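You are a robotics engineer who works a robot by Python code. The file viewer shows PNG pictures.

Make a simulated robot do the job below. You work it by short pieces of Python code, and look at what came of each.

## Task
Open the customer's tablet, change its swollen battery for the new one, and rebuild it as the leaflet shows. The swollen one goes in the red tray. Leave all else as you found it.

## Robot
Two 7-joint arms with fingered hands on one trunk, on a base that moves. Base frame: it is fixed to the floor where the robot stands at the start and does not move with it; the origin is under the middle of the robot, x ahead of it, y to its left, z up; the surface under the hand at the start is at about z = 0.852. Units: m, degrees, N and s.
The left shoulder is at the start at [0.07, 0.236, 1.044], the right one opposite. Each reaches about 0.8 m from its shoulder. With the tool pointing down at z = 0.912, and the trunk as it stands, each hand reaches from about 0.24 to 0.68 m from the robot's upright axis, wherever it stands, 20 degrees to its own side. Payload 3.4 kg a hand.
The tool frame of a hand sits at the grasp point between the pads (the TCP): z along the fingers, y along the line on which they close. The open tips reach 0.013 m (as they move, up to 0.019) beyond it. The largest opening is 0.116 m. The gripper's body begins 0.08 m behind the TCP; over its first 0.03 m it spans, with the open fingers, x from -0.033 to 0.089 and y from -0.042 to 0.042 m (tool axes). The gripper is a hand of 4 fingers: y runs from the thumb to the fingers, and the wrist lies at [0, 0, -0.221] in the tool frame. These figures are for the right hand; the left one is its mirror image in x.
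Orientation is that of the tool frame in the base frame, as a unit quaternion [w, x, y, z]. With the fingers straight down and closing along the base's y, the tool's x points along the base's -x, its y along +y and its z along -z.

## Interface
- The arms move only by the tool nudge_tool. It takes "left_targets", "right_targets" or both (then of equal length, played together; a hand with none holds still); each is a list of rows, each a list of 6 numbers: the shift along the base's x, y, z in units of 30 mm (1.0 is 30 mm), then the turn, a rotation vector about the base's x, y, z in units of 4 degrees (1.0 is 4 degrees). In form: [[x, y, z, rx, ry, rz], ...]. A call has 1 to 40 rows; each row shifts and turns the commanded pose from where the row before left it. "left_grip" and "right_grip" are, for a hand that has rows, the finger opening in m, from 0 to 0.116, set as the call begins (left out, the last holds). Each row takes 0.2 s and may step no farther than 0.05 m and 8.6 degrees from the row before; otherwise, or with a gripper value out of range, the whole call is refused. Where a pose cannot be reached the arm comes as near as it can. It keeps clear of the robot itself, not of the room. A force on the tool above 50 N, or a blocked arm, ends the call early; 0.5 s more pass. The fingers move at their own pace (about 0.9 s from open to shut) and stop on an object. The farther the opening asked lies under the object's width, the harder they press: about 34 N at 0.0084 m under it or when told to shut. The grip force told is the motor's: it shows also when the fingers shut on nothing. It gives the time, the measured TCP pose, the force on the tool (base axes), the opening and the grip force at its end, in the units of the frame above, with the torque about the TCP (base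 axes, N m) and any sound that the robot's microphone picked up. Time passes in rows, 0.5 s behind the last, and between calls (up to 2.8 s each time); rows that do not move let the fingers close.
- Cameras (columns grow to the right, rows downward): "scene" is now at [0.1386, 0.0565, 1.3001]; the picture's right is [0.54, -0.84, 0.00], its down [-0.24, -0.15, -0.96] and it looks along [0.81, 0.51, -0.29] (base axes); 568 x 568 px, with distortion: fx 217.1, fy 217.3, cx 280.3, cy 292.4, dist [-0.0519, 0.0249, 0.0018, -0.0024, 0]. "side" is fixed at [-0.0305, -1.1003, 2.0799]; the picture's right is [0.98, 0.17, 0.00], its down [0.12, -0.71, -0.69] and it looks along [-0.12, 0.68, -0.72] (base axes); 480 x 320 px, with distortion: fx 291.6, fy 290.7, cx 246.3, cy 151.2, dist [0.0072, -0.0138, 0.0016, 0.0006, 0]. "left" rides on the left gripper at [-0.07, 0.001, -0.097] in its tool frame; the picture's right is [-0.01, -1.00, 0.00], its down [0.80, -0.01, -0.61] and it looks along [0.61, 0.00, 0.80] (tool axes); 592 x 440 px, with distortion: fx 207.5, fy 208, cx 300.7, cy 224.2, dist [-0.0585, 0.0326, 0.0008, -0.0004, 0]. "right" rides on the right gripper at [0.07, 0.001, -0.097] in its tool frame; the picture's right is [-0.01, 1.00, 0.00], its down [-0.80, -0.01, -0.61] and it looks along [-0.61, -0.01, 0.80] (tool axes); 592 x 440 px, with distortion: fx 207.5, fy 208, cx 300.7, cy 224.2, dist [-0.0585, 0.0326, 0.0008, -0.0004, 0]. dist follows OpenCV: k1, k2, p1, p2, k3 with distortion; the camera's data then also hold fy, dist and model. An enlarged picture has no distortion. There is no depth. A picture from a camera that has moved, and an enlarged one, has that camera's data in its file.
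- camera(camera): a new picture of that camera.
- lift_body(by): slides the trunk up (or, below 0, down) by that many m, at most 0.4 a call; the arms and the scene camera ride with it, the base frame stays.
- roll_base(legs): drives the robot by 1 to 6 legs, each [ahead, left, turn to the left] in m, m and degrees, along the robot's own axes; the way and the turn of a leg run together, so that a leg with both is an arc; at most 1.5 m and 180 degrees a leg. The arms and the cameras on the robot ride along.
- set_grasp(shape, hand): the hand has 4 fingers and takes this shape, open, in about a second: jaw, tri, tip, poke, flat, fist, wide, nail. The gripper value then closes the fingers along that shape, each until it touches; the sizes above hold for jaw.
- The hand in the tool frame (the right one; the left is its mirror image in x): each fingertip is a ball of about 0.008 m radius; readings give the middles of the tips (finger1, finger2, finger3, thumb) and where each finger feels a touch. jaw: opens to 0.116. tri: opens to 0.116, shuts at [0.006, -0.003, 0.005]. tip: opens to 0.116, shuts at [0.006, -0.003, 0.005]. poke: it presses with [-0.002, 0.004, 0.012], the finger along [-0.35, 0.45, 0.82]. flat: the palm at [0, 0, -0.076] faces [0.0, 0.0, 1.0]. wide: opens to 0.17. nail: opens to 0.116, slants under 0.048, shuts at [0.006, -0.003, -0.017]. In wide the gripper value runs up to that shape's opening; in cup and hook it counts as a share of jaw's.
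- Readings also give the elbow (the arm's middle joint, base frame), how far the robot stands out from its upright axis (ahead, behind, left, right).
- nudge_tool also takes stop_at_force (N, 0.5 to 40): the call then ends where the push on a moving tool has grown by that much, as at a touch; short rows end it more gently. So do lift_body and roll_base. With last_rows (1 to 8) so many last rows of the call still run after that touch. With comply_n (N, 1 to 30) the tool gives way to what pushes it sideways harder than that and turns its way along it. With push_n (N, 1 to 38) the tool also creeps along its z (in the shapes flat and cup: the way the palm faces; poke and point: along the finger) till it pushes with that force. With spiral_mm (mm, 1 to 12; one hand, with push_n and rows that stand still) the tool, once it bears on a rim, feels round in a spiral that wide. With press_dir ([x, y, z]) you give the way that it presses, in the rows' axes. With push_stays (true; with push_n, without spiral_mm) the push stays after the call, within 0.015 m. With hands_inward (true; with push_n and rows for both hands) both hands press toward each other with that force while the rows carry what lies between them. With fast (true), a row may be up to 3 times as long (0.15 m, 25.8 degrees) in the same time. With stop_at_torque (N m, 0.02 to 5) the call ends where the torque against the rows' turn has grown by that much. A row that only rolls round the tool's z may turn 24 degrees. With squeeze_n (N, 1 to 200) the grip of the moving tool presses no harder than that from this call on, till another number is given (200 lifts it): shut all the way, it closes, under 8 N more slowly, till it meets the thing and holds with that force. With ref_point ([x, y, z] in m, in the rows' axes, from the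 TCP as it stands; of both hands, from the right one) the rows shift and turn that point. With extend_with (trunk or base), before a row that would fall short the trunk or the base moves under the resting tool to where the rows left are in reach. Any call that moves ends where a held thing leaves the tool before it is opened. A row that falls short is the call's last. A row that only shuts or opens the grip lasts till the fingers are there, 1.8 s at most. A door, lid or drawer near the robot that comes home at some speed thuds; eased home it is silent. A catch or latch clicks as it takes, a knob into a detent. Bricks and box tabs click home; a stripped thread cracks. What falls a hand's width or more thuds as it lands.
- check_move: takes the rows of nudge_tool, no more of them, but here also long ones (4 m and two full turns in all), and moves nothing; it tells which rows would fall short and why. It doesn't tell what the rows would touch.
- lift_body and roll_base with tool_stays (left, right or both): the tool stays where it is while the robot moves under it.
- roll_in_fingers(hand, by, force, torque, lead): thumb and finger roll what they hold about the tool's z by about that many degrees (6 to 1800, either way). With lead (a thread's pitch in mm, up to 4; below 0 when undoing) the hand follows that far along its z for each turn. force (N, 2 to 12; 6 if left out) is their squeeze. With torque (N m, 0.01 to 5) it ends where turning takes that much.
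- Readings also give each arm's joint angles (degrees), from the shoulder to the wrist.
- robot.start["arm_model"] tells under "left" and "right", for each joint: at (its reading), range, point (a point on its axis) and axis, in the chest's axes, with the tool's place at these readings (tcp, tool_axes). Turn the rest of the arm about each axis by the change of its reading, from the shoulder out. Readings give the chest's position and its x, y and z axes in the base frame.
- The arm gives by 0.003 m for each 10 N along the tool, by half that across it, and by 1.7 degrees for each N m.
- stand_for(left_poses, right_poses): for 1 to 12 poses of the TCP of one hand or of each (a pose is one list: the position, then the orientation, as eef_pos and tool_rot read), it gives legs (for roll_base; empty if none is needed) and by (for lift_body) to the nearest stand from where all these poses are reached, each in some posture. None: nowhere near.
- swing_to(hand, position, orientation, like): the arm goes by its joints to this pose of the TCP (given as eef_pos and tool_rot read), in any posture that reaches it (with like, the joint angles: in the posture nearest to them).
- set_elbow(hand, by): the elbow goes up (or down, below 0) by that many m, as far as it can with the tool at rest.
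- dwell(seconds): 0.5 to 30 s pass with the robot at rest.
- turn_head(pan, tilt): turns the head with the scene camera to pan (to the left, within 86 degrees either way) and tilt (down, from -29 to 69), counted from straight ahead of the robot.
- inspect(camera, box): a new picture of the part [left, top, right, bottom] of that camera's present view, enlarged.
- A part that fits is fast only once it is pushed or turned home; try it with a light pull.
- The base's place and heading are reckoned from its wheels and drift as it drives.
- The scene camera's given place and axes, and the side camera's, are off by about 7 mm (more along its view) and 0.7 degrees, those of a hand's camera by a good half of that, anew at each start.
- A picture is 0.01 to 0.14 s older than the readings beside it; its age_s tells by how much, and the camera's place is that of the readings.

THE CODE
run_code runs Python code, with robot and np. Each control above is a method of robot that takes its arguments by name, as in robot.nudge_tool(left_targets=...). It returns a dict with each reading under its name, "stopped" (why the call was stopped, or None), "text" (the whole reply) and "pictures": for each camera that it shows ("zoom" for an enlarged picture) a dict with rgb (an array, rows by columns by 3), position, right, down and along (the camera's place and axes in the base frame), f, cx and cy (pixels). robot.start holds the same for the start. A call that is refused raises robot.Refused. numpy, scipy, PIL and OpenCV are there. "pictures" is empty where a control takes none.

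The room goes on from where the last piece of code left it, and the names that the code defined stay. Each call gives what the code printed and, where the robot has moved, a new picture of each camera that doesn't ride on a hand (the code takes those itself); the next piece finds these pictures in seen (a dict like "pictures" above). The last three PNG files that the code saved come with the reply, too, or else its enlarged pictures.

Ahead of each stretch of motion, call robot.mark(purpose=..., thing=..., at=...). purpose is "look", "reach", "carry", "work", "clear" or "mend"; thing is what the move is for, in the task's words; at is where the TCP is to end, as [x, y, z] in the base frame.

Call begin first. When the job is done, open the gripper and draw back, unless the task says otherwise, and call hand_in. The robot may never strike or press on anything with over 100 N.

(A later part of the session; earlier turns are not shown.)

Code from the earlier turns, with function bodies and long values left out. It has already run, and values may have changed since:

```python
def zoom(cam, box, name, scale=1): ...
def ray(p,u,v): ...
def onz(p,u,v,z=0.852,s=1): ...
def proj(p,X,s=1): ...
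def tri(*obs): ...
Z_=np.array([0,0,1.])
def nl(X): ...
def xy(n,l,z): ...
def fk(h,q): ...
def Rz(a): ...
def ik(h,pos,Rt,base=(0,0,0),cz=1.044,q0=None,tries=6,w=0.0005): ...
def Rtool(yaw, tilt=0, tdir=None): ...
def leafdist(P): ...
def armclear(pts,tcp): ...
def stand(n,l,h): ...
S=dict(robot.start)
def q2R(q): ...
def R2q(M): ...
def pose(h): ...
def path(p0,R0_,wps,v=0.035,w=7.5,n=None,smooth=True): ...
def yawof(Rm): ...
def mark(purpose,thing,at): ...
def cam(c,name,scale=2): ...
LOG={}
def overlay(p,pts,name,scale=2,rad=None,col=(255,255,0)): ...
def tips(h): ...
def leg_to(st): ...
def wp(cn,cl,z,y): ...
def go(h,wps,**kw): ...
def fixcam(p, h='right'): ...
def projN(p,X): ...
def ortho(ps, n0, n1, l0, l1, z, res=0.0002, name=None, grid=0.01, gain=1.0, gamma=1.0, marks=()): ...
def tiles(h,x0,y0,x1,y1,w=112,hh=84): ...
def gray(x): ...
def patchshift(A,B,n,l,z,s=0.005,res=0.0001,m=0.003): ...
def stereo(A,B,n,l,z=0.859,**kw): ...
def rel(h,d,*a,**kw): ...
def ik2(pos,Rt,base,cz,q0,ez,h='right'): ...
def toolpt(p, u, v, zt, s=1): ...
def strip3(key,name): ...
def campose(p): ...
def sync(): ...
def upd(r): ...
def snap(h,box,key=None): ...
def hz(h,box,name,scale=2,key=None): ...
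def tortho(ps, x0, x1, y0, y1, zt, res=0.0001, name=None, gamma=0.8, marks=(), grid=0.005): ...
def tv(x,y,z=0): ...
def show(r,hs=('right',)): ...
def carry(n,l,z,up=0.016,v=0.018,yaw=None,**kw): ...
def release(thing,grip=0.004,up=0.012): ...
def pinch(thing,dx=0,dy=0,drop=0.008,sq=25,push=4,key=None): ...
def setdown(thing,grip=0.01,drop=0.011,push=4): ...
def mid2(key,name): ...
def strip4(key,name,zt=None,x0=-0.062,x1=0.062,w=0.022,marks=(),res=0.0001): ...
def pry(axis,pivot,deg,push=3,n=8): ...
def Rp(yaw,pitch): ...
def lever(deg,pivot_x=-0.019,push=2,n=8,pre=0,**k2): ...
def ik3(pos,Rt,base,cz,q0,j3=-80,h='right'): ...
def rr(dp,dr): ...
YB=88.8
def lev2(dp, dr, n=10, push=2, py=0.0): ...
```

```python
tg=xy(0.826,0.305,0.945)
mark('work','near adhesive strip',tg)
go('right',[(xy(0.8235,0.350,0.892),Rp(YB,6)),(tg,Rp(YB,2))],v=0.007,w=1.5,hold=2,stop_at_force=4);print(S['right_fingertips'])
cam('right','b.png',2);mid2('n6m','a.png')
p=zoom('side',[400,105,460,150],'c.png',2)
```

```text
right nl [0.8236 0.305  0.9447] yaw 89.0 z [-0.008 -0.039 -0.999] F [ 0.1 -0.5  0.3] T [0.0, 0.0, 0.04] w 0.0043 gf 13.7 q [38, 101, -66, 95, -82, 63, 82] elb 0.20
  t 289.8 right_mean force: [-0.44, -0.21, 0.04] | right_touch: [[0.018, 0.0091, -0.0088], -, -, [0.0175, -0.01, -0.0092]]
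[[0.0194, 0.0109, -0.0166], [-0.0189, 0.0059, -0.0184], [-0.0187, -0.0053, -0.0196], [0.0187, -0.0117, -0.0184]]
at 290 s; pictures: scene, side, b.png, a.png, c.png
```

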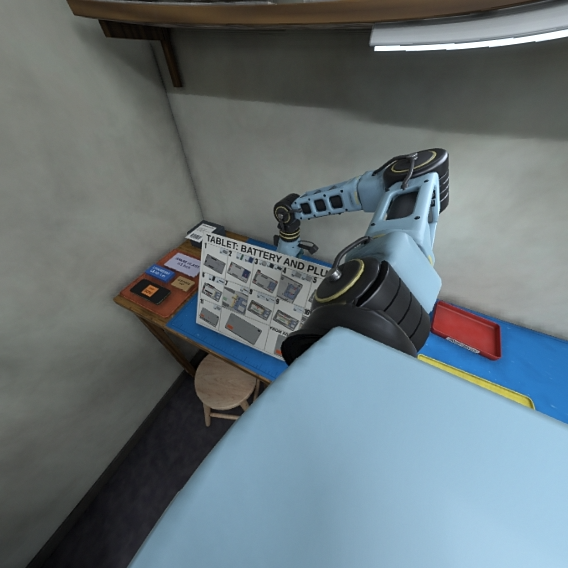

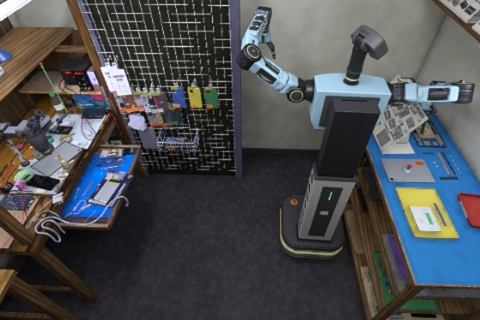

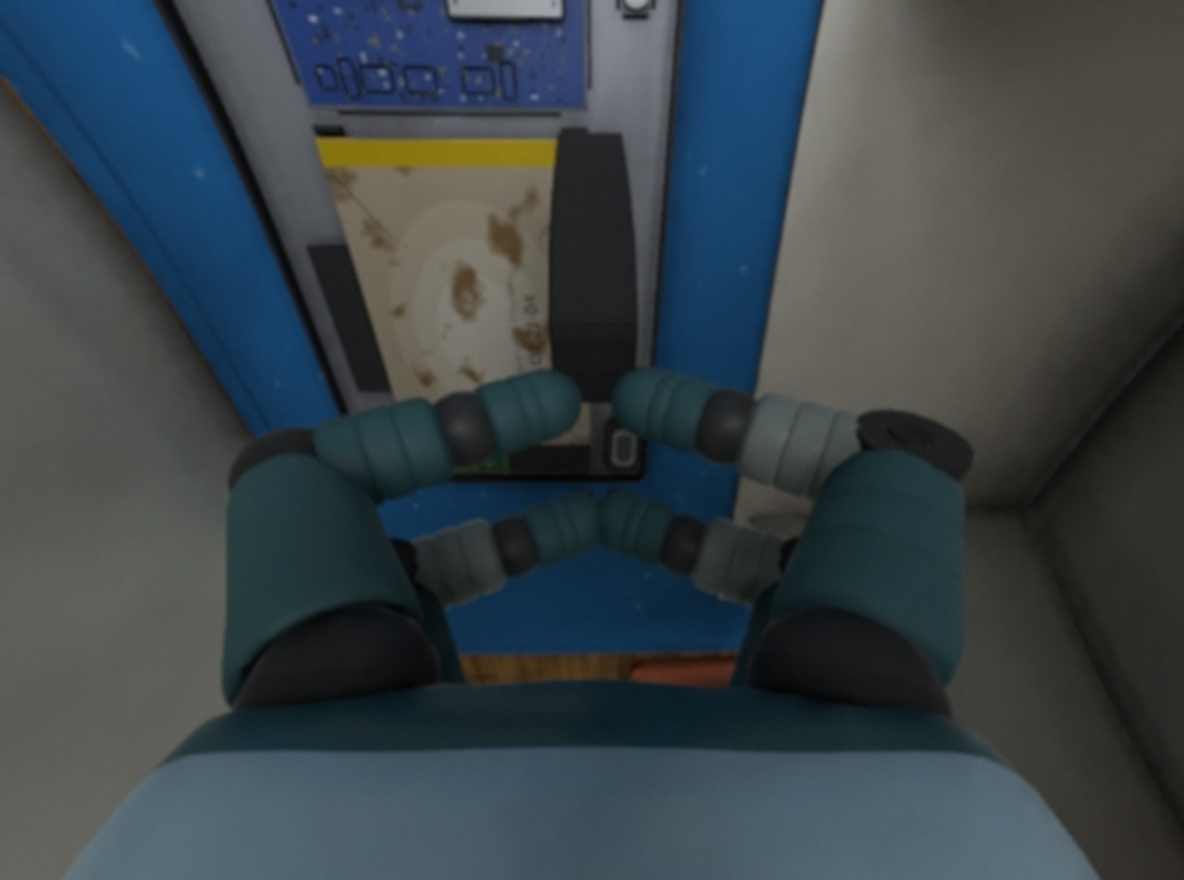

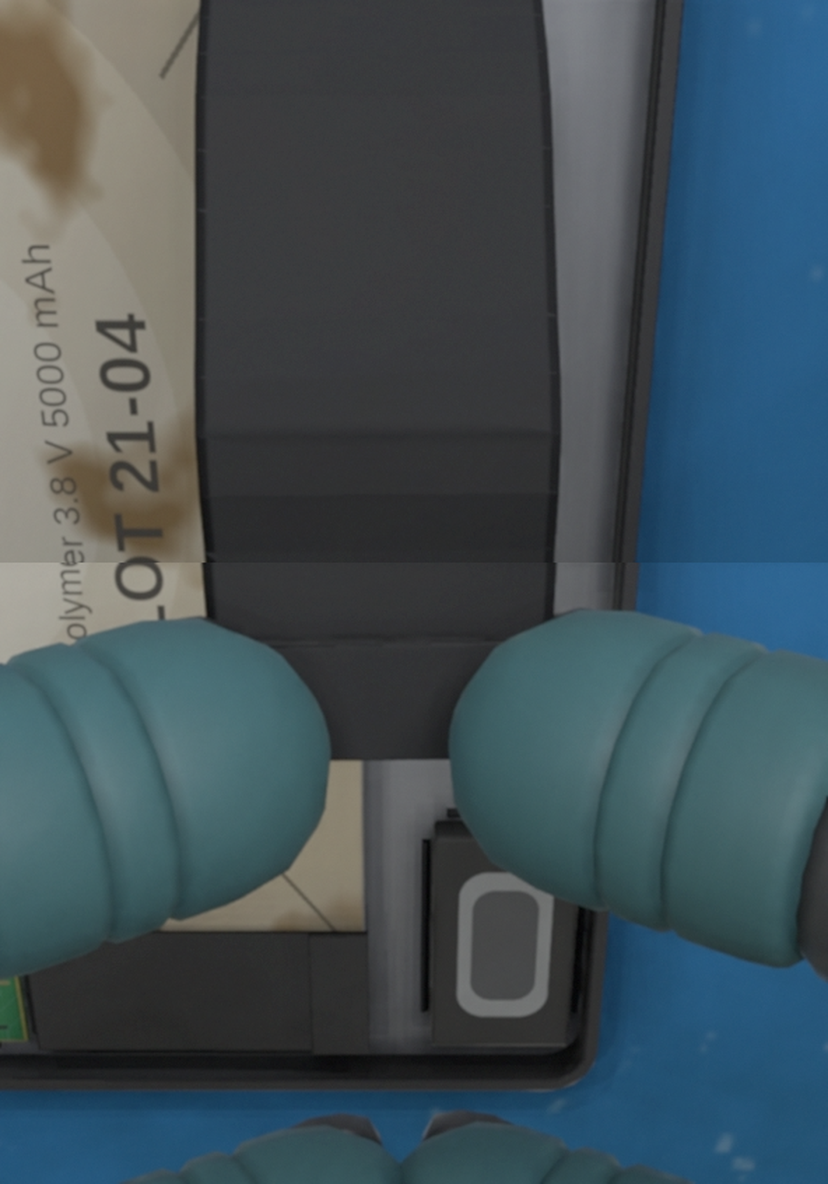

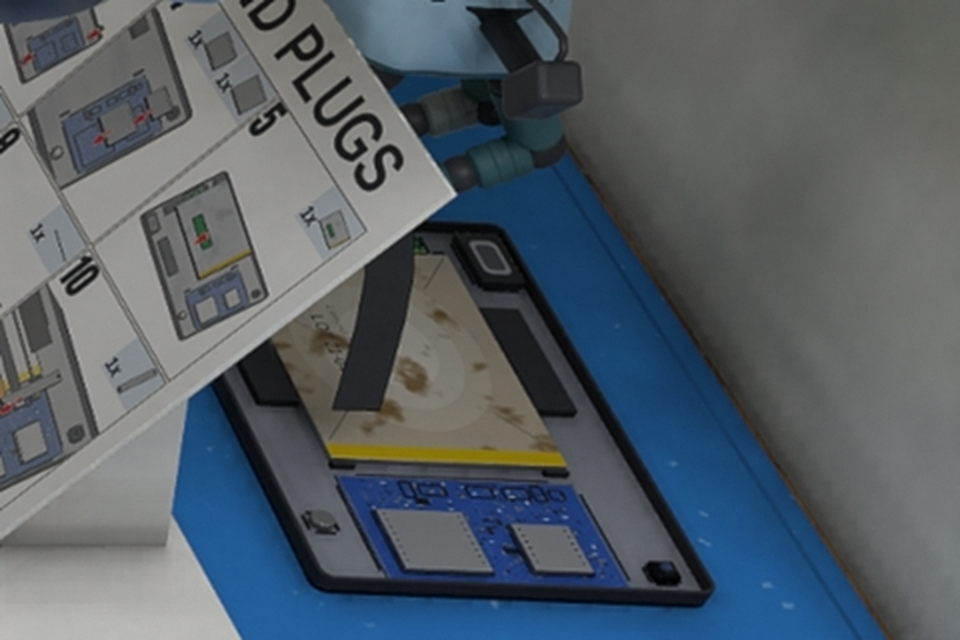

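```python
SN_PARK=xy(0.854,0.064,0.845)
mark('carry','near adhesive strip',SN_PARK)
Rt=Rp(88.8,-3)
go('right',[(xy(0.85,0.15,0.94),Rp(88.8,0)),(xy(0.854,0.05,0.925),Rp(88.8,-2)),(xy(0.854,0.048,0.885),Rt),(xy(0.854,0.064,0.853),Rt)],v=0.013,w=2,hold=1);print(S['right_fingertips'])
cam('right','b.png',2)
p=zoom('side',[400,130,460,180],'c.png',2)
```

```text
right nl [0.8549 0.0638 0.8541] yaw 88.5 z [ 0.007  0.054 -0.999] F [ 0.1 -0.   0.8] T [0.02, 0.01, 0.01] w 0.0043 gf 14.3 q [54, 120, -120, 98, -65, 26, 45] elb 0.25
  t 296.1 right_touch: [[0.0173, 0.0087, -0.009], -, -, [0.0184, -0.0103, -0.0101]]
[[0.0194, 0.0109, -0.0166], [-0.0189, 0.0059, -0.0184], [-0.0187, -0.0053, -0.0196], [0.0187, -0.0108, -0.0178]]
at 296 s; pictures: scene, side, b.png, c.png
```

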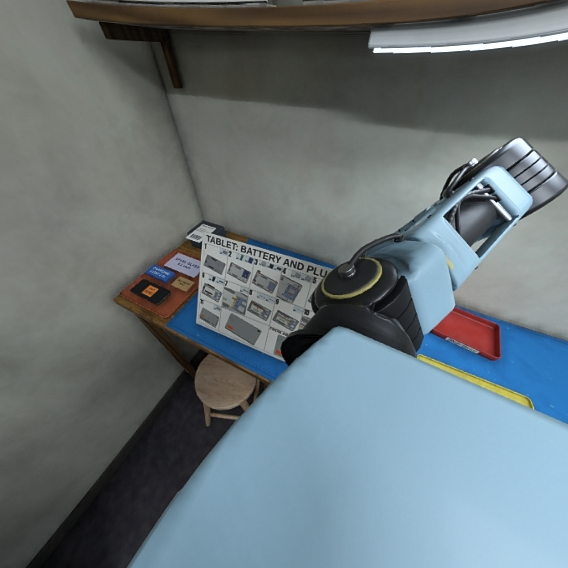

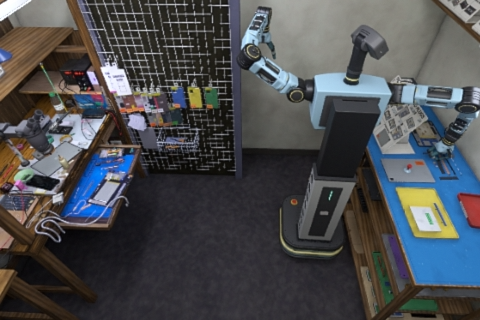

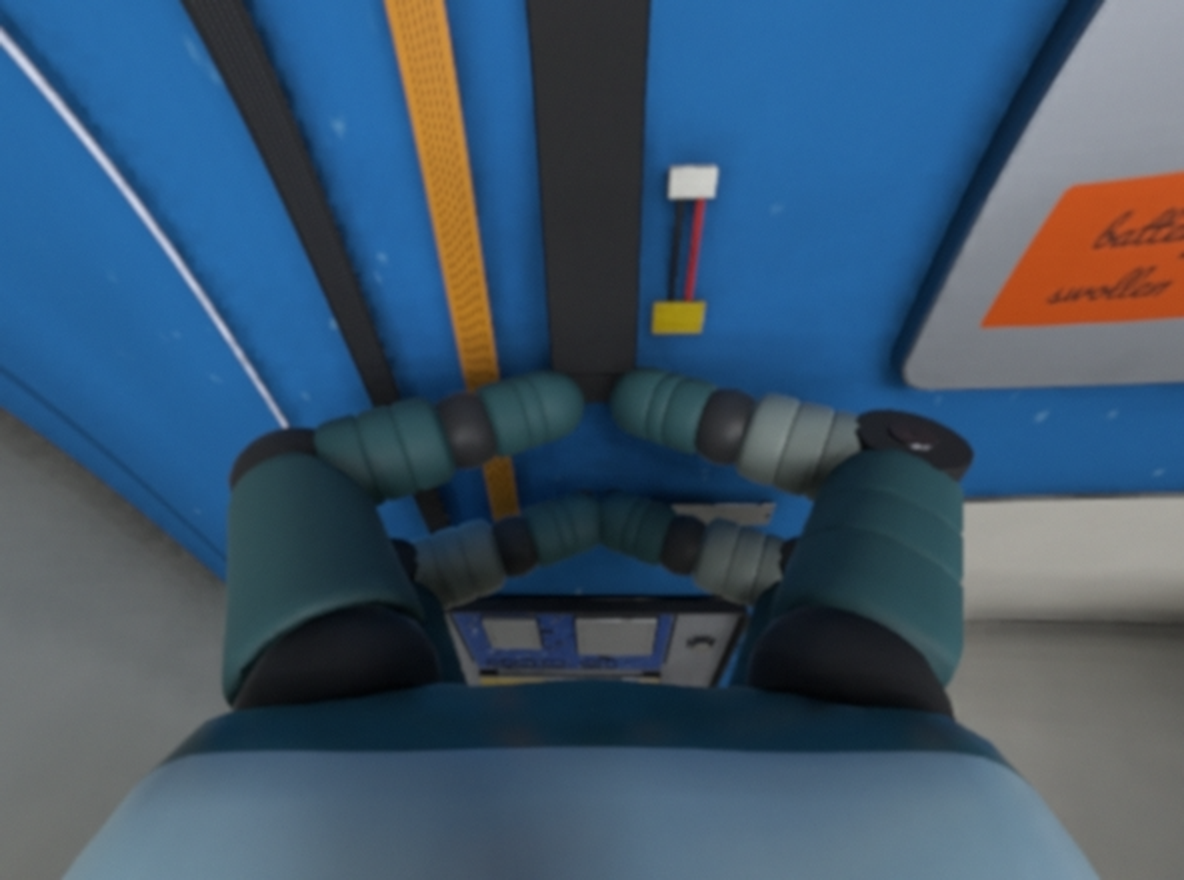

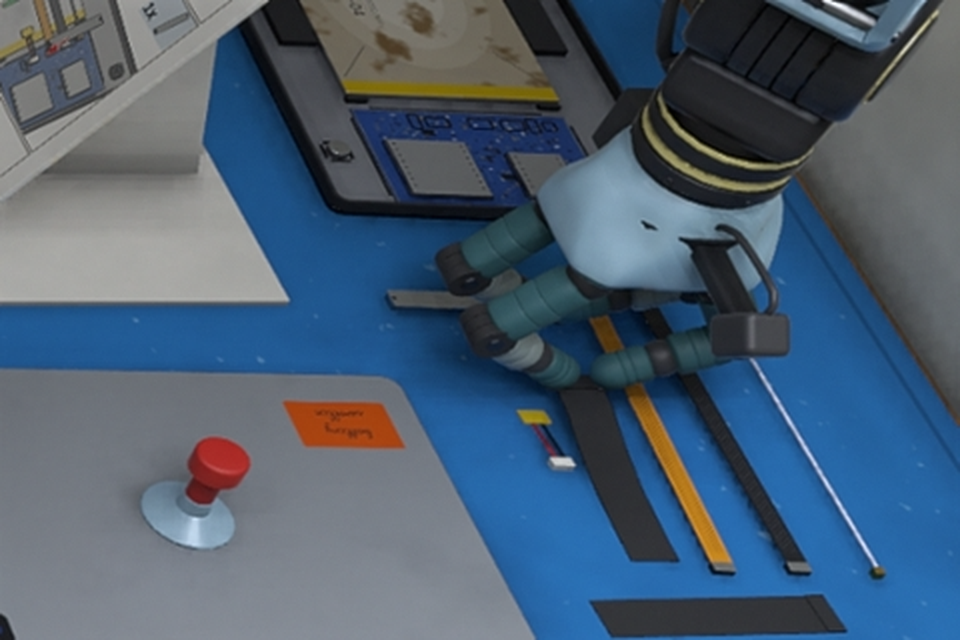

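```python
SN_PARKP=setdown('near adhesive strip',grip=0.0145,drop=0.013,push=3)
r=rel('right',[0,0,0.008],2)
strip4('n7','a.png',zt=pose('right')[0][2]-0.853-0.001);cam('right','b.png',2)
```

```text
right nl [0.8548 0.0634 0.8462] yaw 88.5 z [ 0.009  0.052 -0.999] F [0.9 0.  1.4] T [-0.09, 0.01, 0.03] w 0.0043 gf 14.0 q [54, 119, -121, 97, -64, 25, 44] elb 0.25
  t 298.0 right_touch: [[0.0181, 0.0092, -0.009], -, -, [0.0179, -0.01, -0.0104]] | stopped in row 7 (right hand): the force on the tool changed by as much as was asked
right nl [0.8547 0.0635 0.8461] yaw 88.5 z [ 0.009  0.051 -0.999] F [ 1.5 -0.1  3.9] T [-0.09, 0.0, 0.01] w 0.0045 gf 13.4 q [55, 118, -121, 96, -64, 25, 44] elb 0.25
  t 299.0 right_mean force: [0.89, 0.18, 2.0] | right_touch: [[0.018, 0.0085, -0.0087], -, -, [0.0175, -0.0105, -0.0103]]
right nl [0.8547 0.0638 0.8461] yaw 88.5 z [ 0.009  0.053 -0.999] F [-0.6  0.5  0.7] T [-0.02, -0.02, 0.0] w 0.0155 gf 0.2 q [55, 119, -121, 97, -64, 25, 44] elb 0.25
  t 300.3 right_mean force: [0.02, -0.59, 0.91] | right_touch: [-, -, -, [0.0226, -0.0146, -0.0078]]
right nl [0.8545 0.0646 0.8522] yaw 88.5 z [ 0.01   0.052 -0.999] F [-0.4 -0.3 -0.6] T [0.02, -0.02, 0.01] w 0.0135 gf 0.1 q [54, 120, -120, 98, -64, 25, 44] elb 0.25
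  t 301.4
at 301 s; pictures: scene, side, a.png, b.png
```

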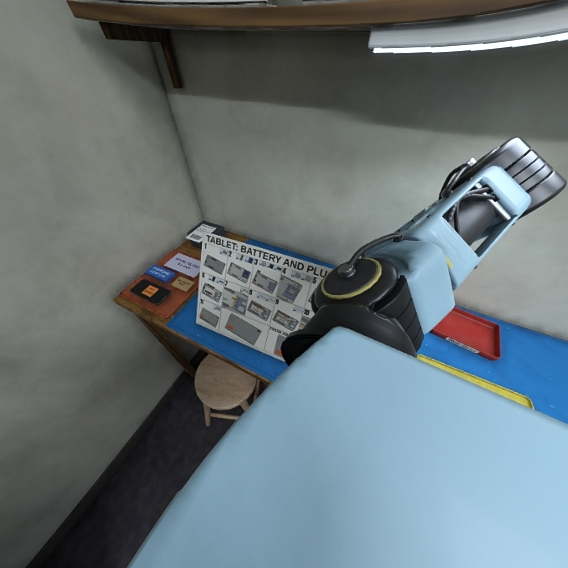

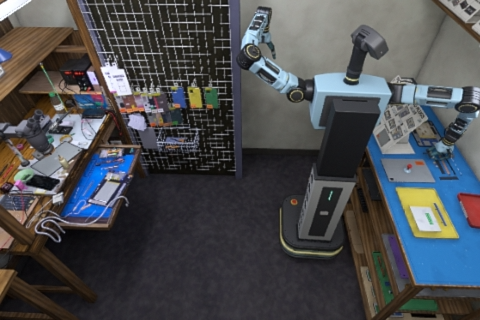

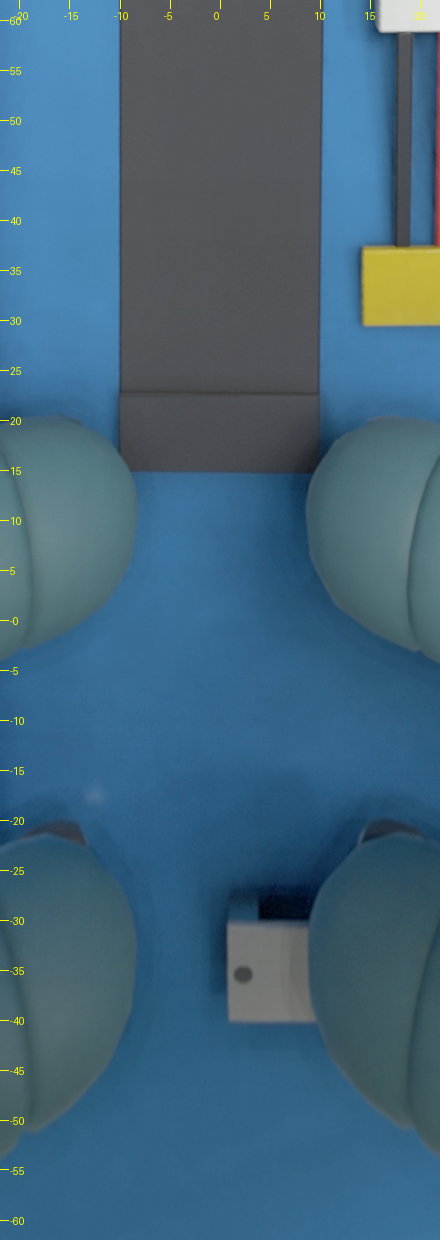

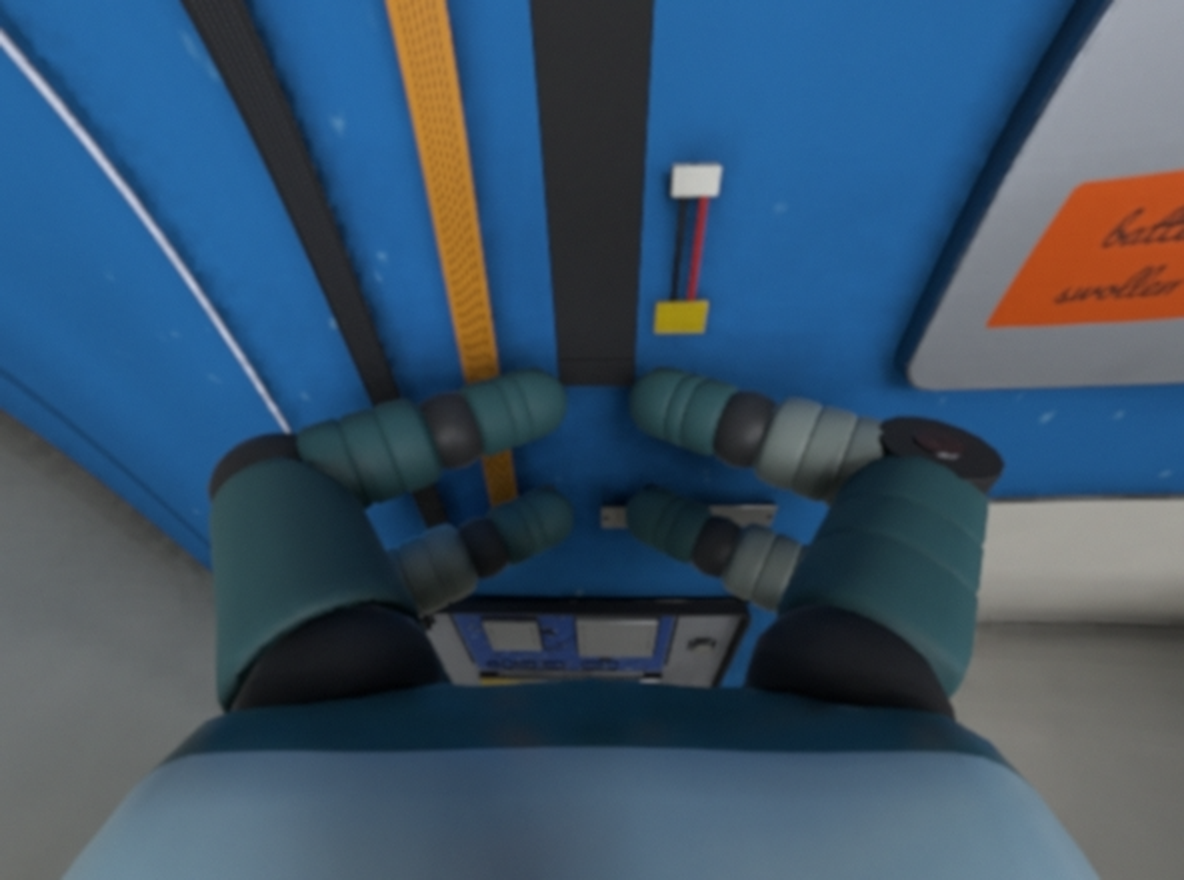

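```python
b=tuple(S['robot x, y, heading']);cz=S['chest position'][2];print(b,cz)
for tg,yw,pt in[((0.8229,0.3662,0.8576),89.7,-3),((0.816,0.379,0.851),178.8,-5),((0.816,0.379,0.851),178.8,4),((0.816,0.379,0.851),178.8,8)]:
  for j3 in(-66,-100):
    er,q,pts=ik3(xy(*tg),Rp(yw,pt),b,cz,[34,83,j3,79,-88,55,170-yw],j3)
    print(tg,pt,round(er,4),q.round(0),'clr %.3f'%armclear(pts,xy(*tg)),nl(pts[3]).round(3))
ps=[snap('right',[230,285,350,375])]
ortho(ps,0.86,0.90,0.135,0.20,0.8562,0.0001,'a.png',gamma=0.6,grid=0.005)
ortho(LOG['t0'],0.86,0.90,0.135,0.20,0.8562,0.0001,'b.png',gamma=0.6,grid=0.005)
print(nl(fixcam(ps[0])['position']),nl(fixcam(LOG['t0'][0])['position']))
```

```text
(0.2382, 0.0514, 97.2) 1.2788
(0.8229, 0.3662, 0.8576) -3 0.0 [ 35.  83. -66.  78. -89.  56.  81.] clr 0.086 [0.753 0.103 1.236]
(0.8229, 0.3662, 0.8576) -3 0.0 [  65.   83. -100.   78.  -84.   53.   81.] clr 0.088 [0.754 0.111 1.248]
(0.816, 0.379, 0.851) -5 0.0 [ 39.  76. -66.  67. -85.  63. -15.] clr 0.080 [0.745 0.125 1.215]
(0.816, 0.379, 0.851) -5 0.0 [  65.   77. -100.   67.  -76.   58.  -16.] clr 0.087 [0.747 0.138 1.236]
(0.816, 0.379, 0.851) 4 0.0 [ 38.  78. -66.  76. -98.  61.  -2.] clr 0.068 [0.748 0.118 1.22 ]
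(0.816, 0.379, 0.851) 4 0.0 [  66.   79. -100.   76.  -91.   56.   -1.] clr 0.072 [0.749 0.13  1.24 ]
(0.816, 0.379, 0.851) 8 0.0 [  37.   78.  -66.   80. -104.   61.    4.] clr 0.060 [0.748 0.117 1.221]
(0.816, 0.379, 0.851) 8 0.0 [  65.   79. -100.   80.  -98.   56.    5.] clr 0.062 [0.749 0.129 1.241]
[ 0.8502 -0.0088  0.9478] [0.9448 0.254  1.0594]
at 301 s; pictures: a.png, b.png
```

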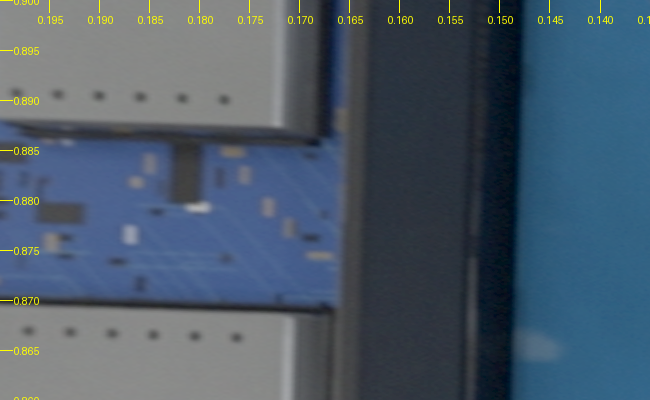

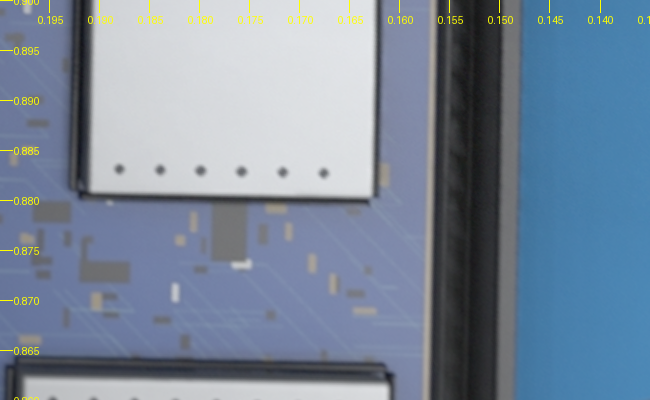

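```python
tg=xy(0.8165,0.379,0.8595)
mark('reach','short adhesive strip',tg)
go('right',[(xy(0.853,0.09,0.885),Rp(98,-3)),(xy(0.84,0.27,0.895),Rp(160,-4)),(xy(0.820,0.37,0.872),Rp(178.8,-5)),(tg,Rp(178.8,-5))],v=0.03,grip=0.0138,hold=2)
def sview(key,name,zs=0.8602,x=0.018,**k):
    P,Rm=pose('right');zt=(zs-(P+Rm[:,0]*x)[2])/Rm[2,2]
    return strip4(key,name,zt=zt,**k)
sview('k1','a.png');cam('right','b.png',2)
```

```text
right nl [0.8157 0.3796 0.8589] yaw 178.9 z [-0.093 -0.003 -0.996] F [-0.   0.3  0.6] T [0.0, 0.01, -0.01] w 0.0135 gf 0.0 q [57, 78, -89, 69, -78, 59, -15] elb 0.12
  t 305.5 right_mean force: [0.24, 0.44, -0.33]
at 306 s; pictures: scene, side, a.png, b.png
```

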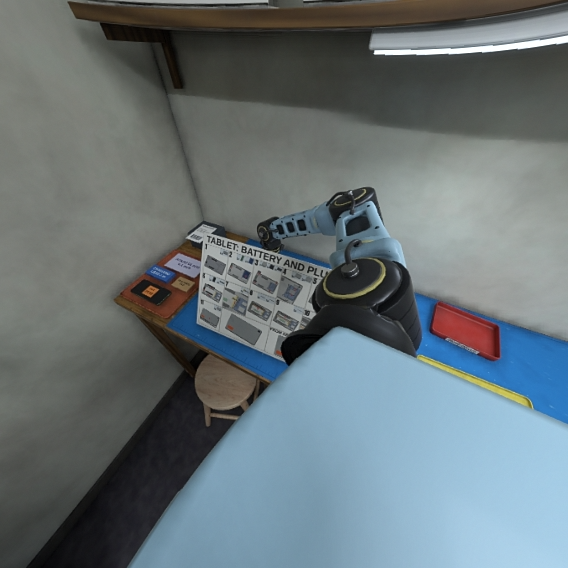

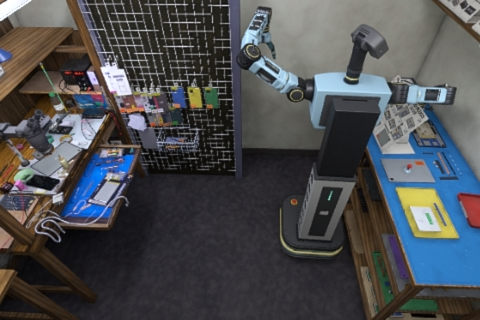

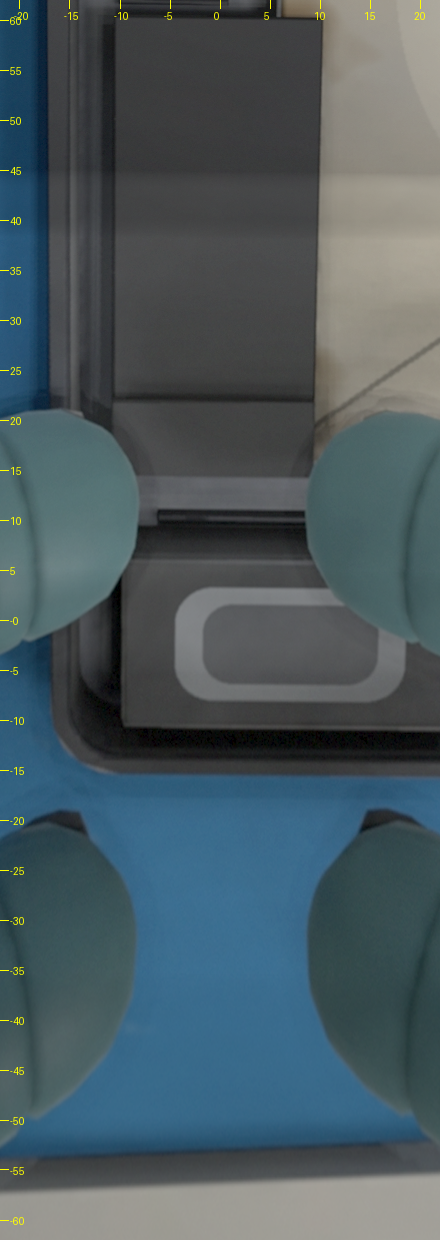

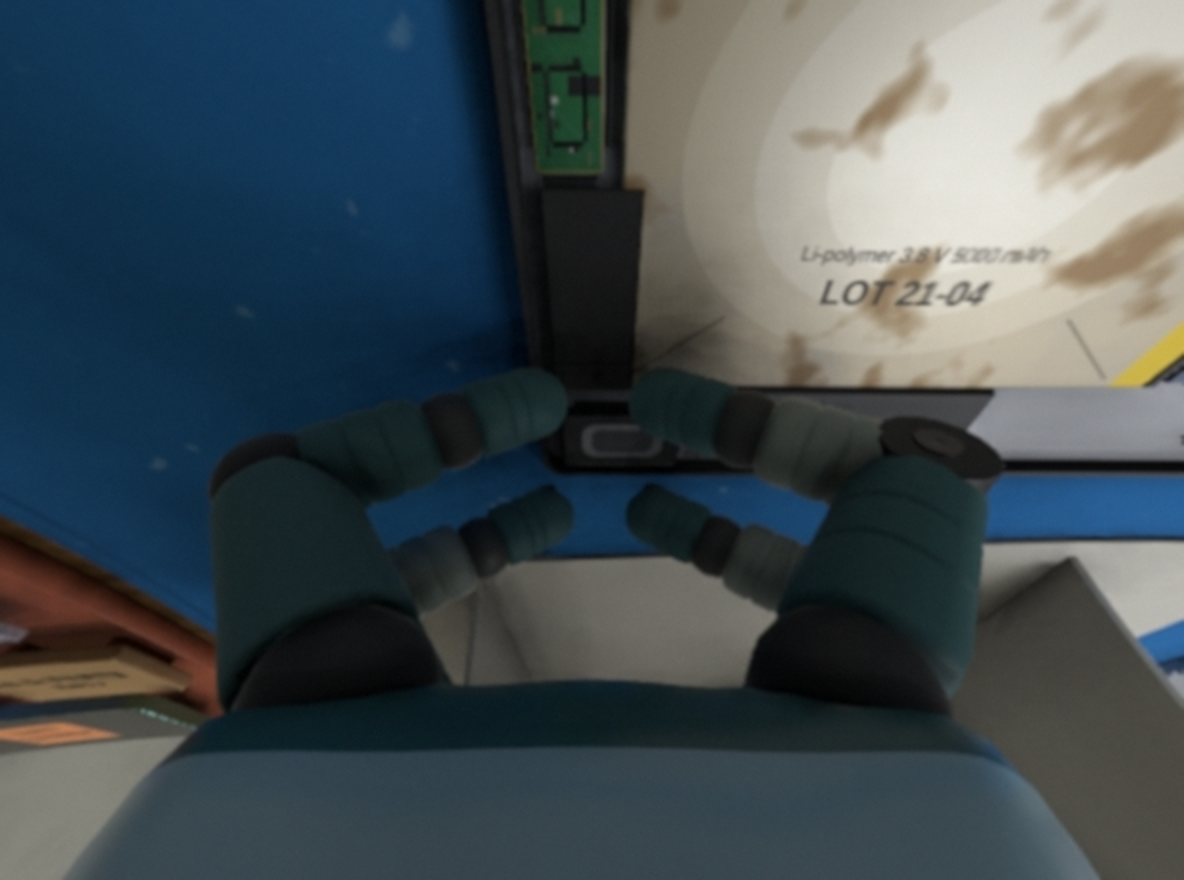

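```python
mark('reach','short adhesive strip',pose('right')[0]-0.007*Z_)
pinch('strip',dy=-0.0005,drop=0.011,sq=7,push=3)
r=upd(robot.nudge_tool(right_targets=[[0]*6]*4,right_grip=0.0,squeeze_n=14,push_n=3));show(r);print(S['right_fingertips'])
strip4('k2','a.png',zt=-0.009);mid2('k2m','b.png')
```

```text
right nl [0.8157 0.3804 0.8536] yaw 179.0 z [-0.092 -0.002 -0.996] F [-1.2 -0.1  0.5] T [0.0, -0.01, -0.04] w 0.0134 gf 0.0 q [57, 77, -89, 68, -78, 59, -15] elb 0.12
  t 307.2 right_touch: [-, -, -, [0.023, -0.0148, -0.0099]] | stopped in row 6 (right hand): the force on the tool changed by as much as was asked
right nl [0.8153 0.3803 0.8531] yaw 178.9 z [-0.091 -0.001 -0.996] F [ 0.  -1.6  3.8] T [0.04, -0.08, -0.02] w 0.0146 gf 0.0 q [57, 77, -89, 68, -78, 59, -15] elb 0.12
  t 308.4 right_mean force: [0.68, -0.66, 1.86] | right_touch: [-, -, -, [0.0234, -0.0148, -0.01]]
right nl [0.8153 0.379  0.8528] yaw 179.0 z [-0.092 -0.002 -0.996] F [0.7 1.1 2.9] T [0.02, -0.07, 0.04] w 0.0058 gf 7.4 q [57, 77, -89, 68, -78, 59, -15] elb 0.12
  t 309.9 right_mean force: [0.27, 0.54, 2.33] | right_touch: [[0.0212, 0.0106, -0.0088], -, -, [0.0204, -0.011, -0.0085]]
[[0.0186, 0.0131, -0.017], [-0.0187, 0.0065, -0.0189], [-0.0194, -0.0065, -0.0187], [0.0189, -0.0128, -0.0168]]
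right nl [0.8153 0.379  0.8527] yaw 179.0 z [-0.092 -0.002 -0.996] F [0.6 1.4 2.4] T [0.04, -0.07, 0.03] w 0.0058 gf 14.9 q [57, 77, -89, 68, -78, 59, -15] elb 0.12
  t 310.9 right_mean force: [-0.1, 0.85, 2.65] | right_touch: [[0.0203, 0.0104, -0.0094], -, -, [0.0199, -0.0099, -0.0096]]
[[0.0186, 0.0131, -0.017], [-0.0189, 0.0049, -0.0192], [-0.0195, -0.0051, -0.0202], [0.0189, -0.0128, -0.0168]]
at 311 s; pictures: scene, side, a.png, b.png
```

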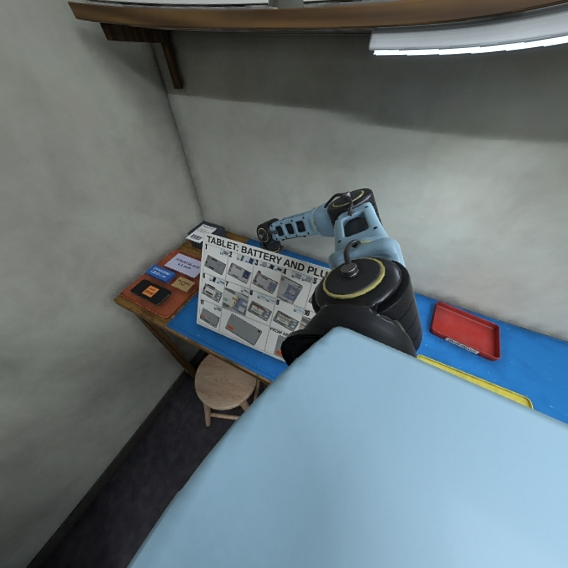

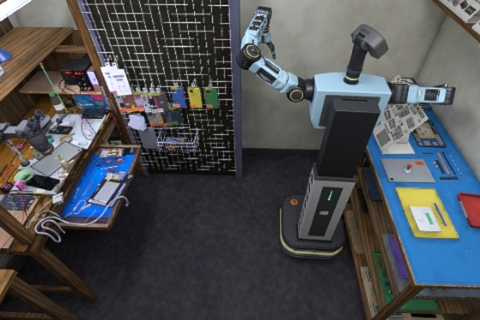

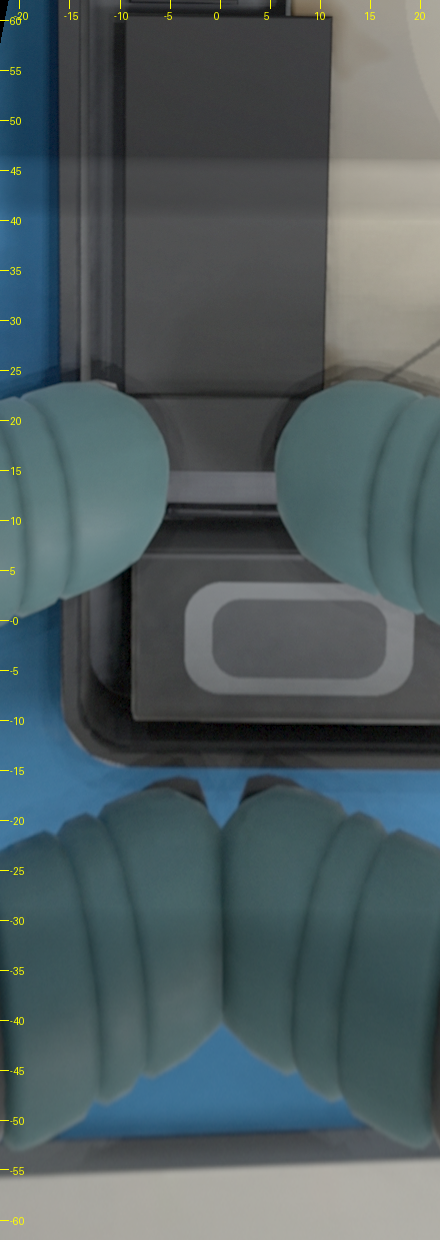

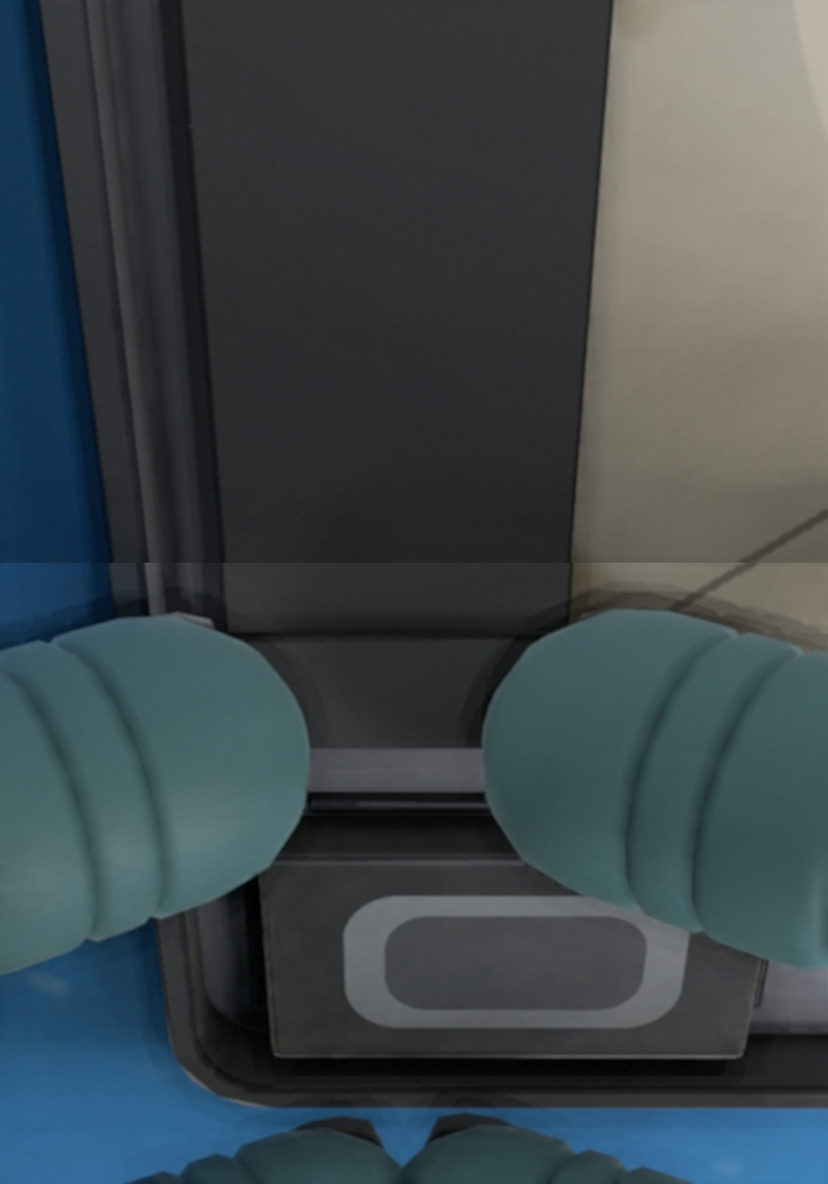

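```python
mark('work','short adhesive strip',pose('right')[0]-0.001*Z_)
lev2(0,-2,n=5,push=7,py=-0.012)
mid2('k3m','b.png')
```

```text
right nl [0.8155 0.3801 0.8532] yaw 179.0 z [-0.086  0.03  -0.996] F [0.5 0.1 6.3] T [0.04, -0.12, -0.05] w 0.0057 gf 13.7 q [56, 78, -89, 69, -78, 56, -15] elb 0.12
  t 312.4 right_mean force: [0.16, -0.55, 5.83] | right_touch: [[0.0213, 0.0111, -0.0091], -, -, [0.0197, -0.0112, -0.0093]]
[[0.0188, 0.0131, -0.0175], [-0.0189, 0.0049, -0.0192], [-0.0195, -0.0051, -0.0202], [0.0189, -0.0128, -0.0168]] [ 0.0196 -0.125  -0.05  ]
at 312 s; pictures: scene, side, b.png
```

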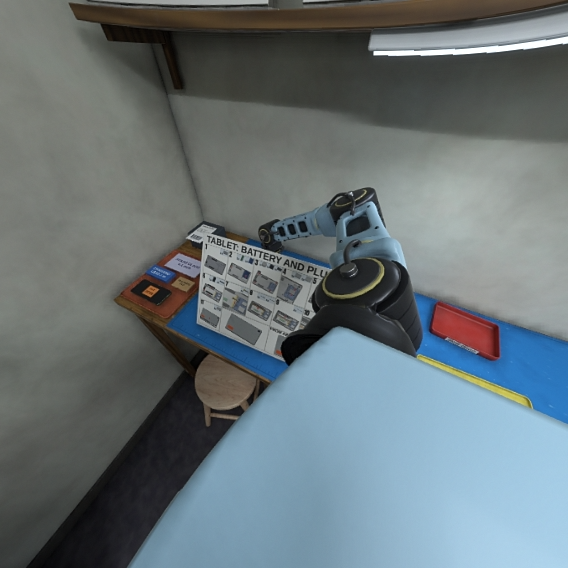

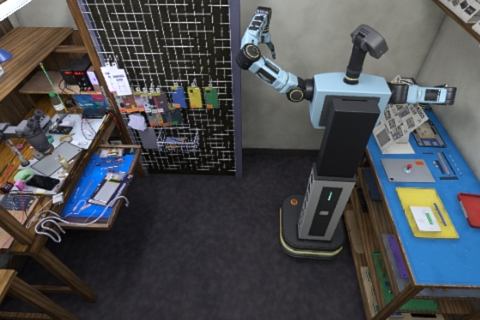

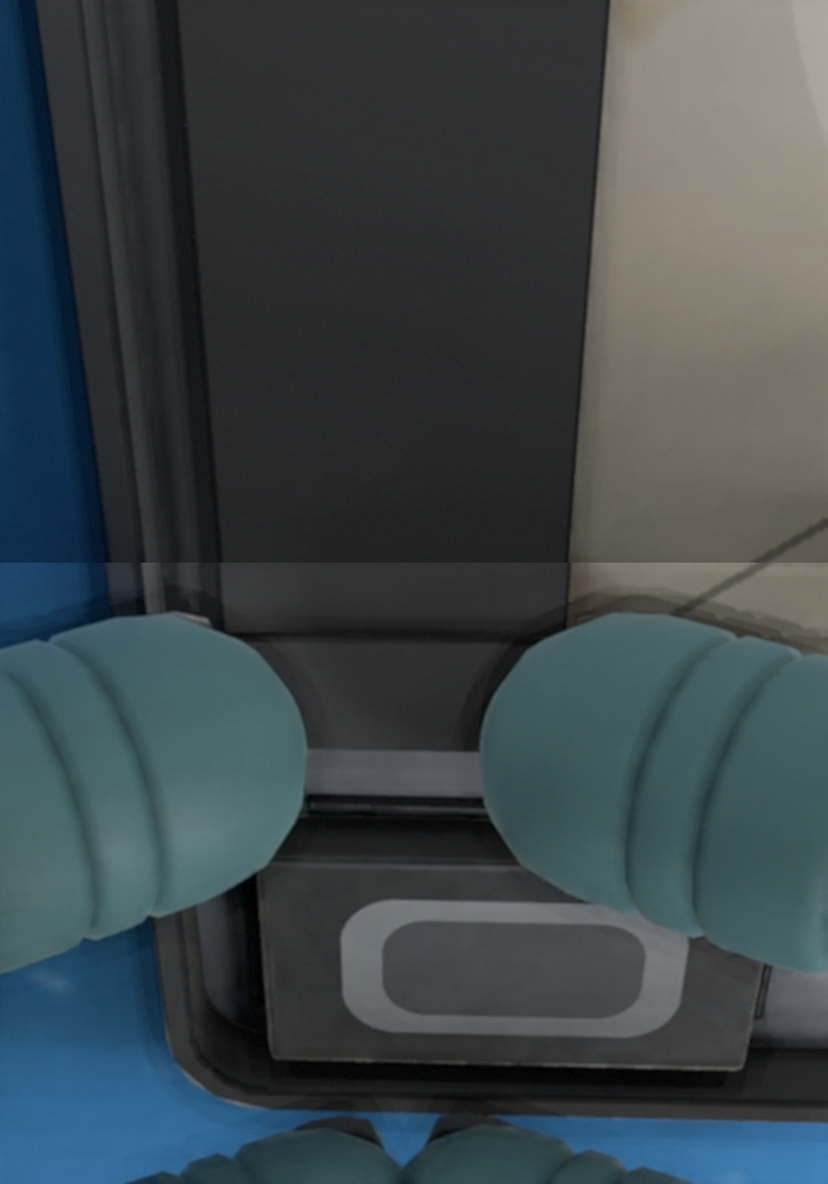

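```python
mark('work','short adhesive strip',pose('right')[0]+0.002*Z_)
lev2(9,0.5,n=12,push=2)
strip4('k4','a.png',zt=-0.009);mid2('k4m','b.png')
```

```text
right nl [0.8158 0.38   0.8521] yaw 179.0 z [ 0.047  0.024 -0.999] F [-0.5  0.8  3.9] T [-0.02, 0.04, -0.04] w 0.0001 gf 14.1 q [57, 80, -91, 77, -91, 55, -3] elb 0.13
  t 315.5 stopped in row 13 (right hand): the held thing left the tool; the commanded pose is now the measured one
[[0.0194, 0.0061, -0.0166], [-0.0192, 0.006, -0.0183], [-0.0189, -0.0057, -0.0176], [0.0189, -0.0074, -0.0172]] [-0.0131  0.0428 -0.04  ]
at 315 s; pictures: scene, side, a.png, b.png
```

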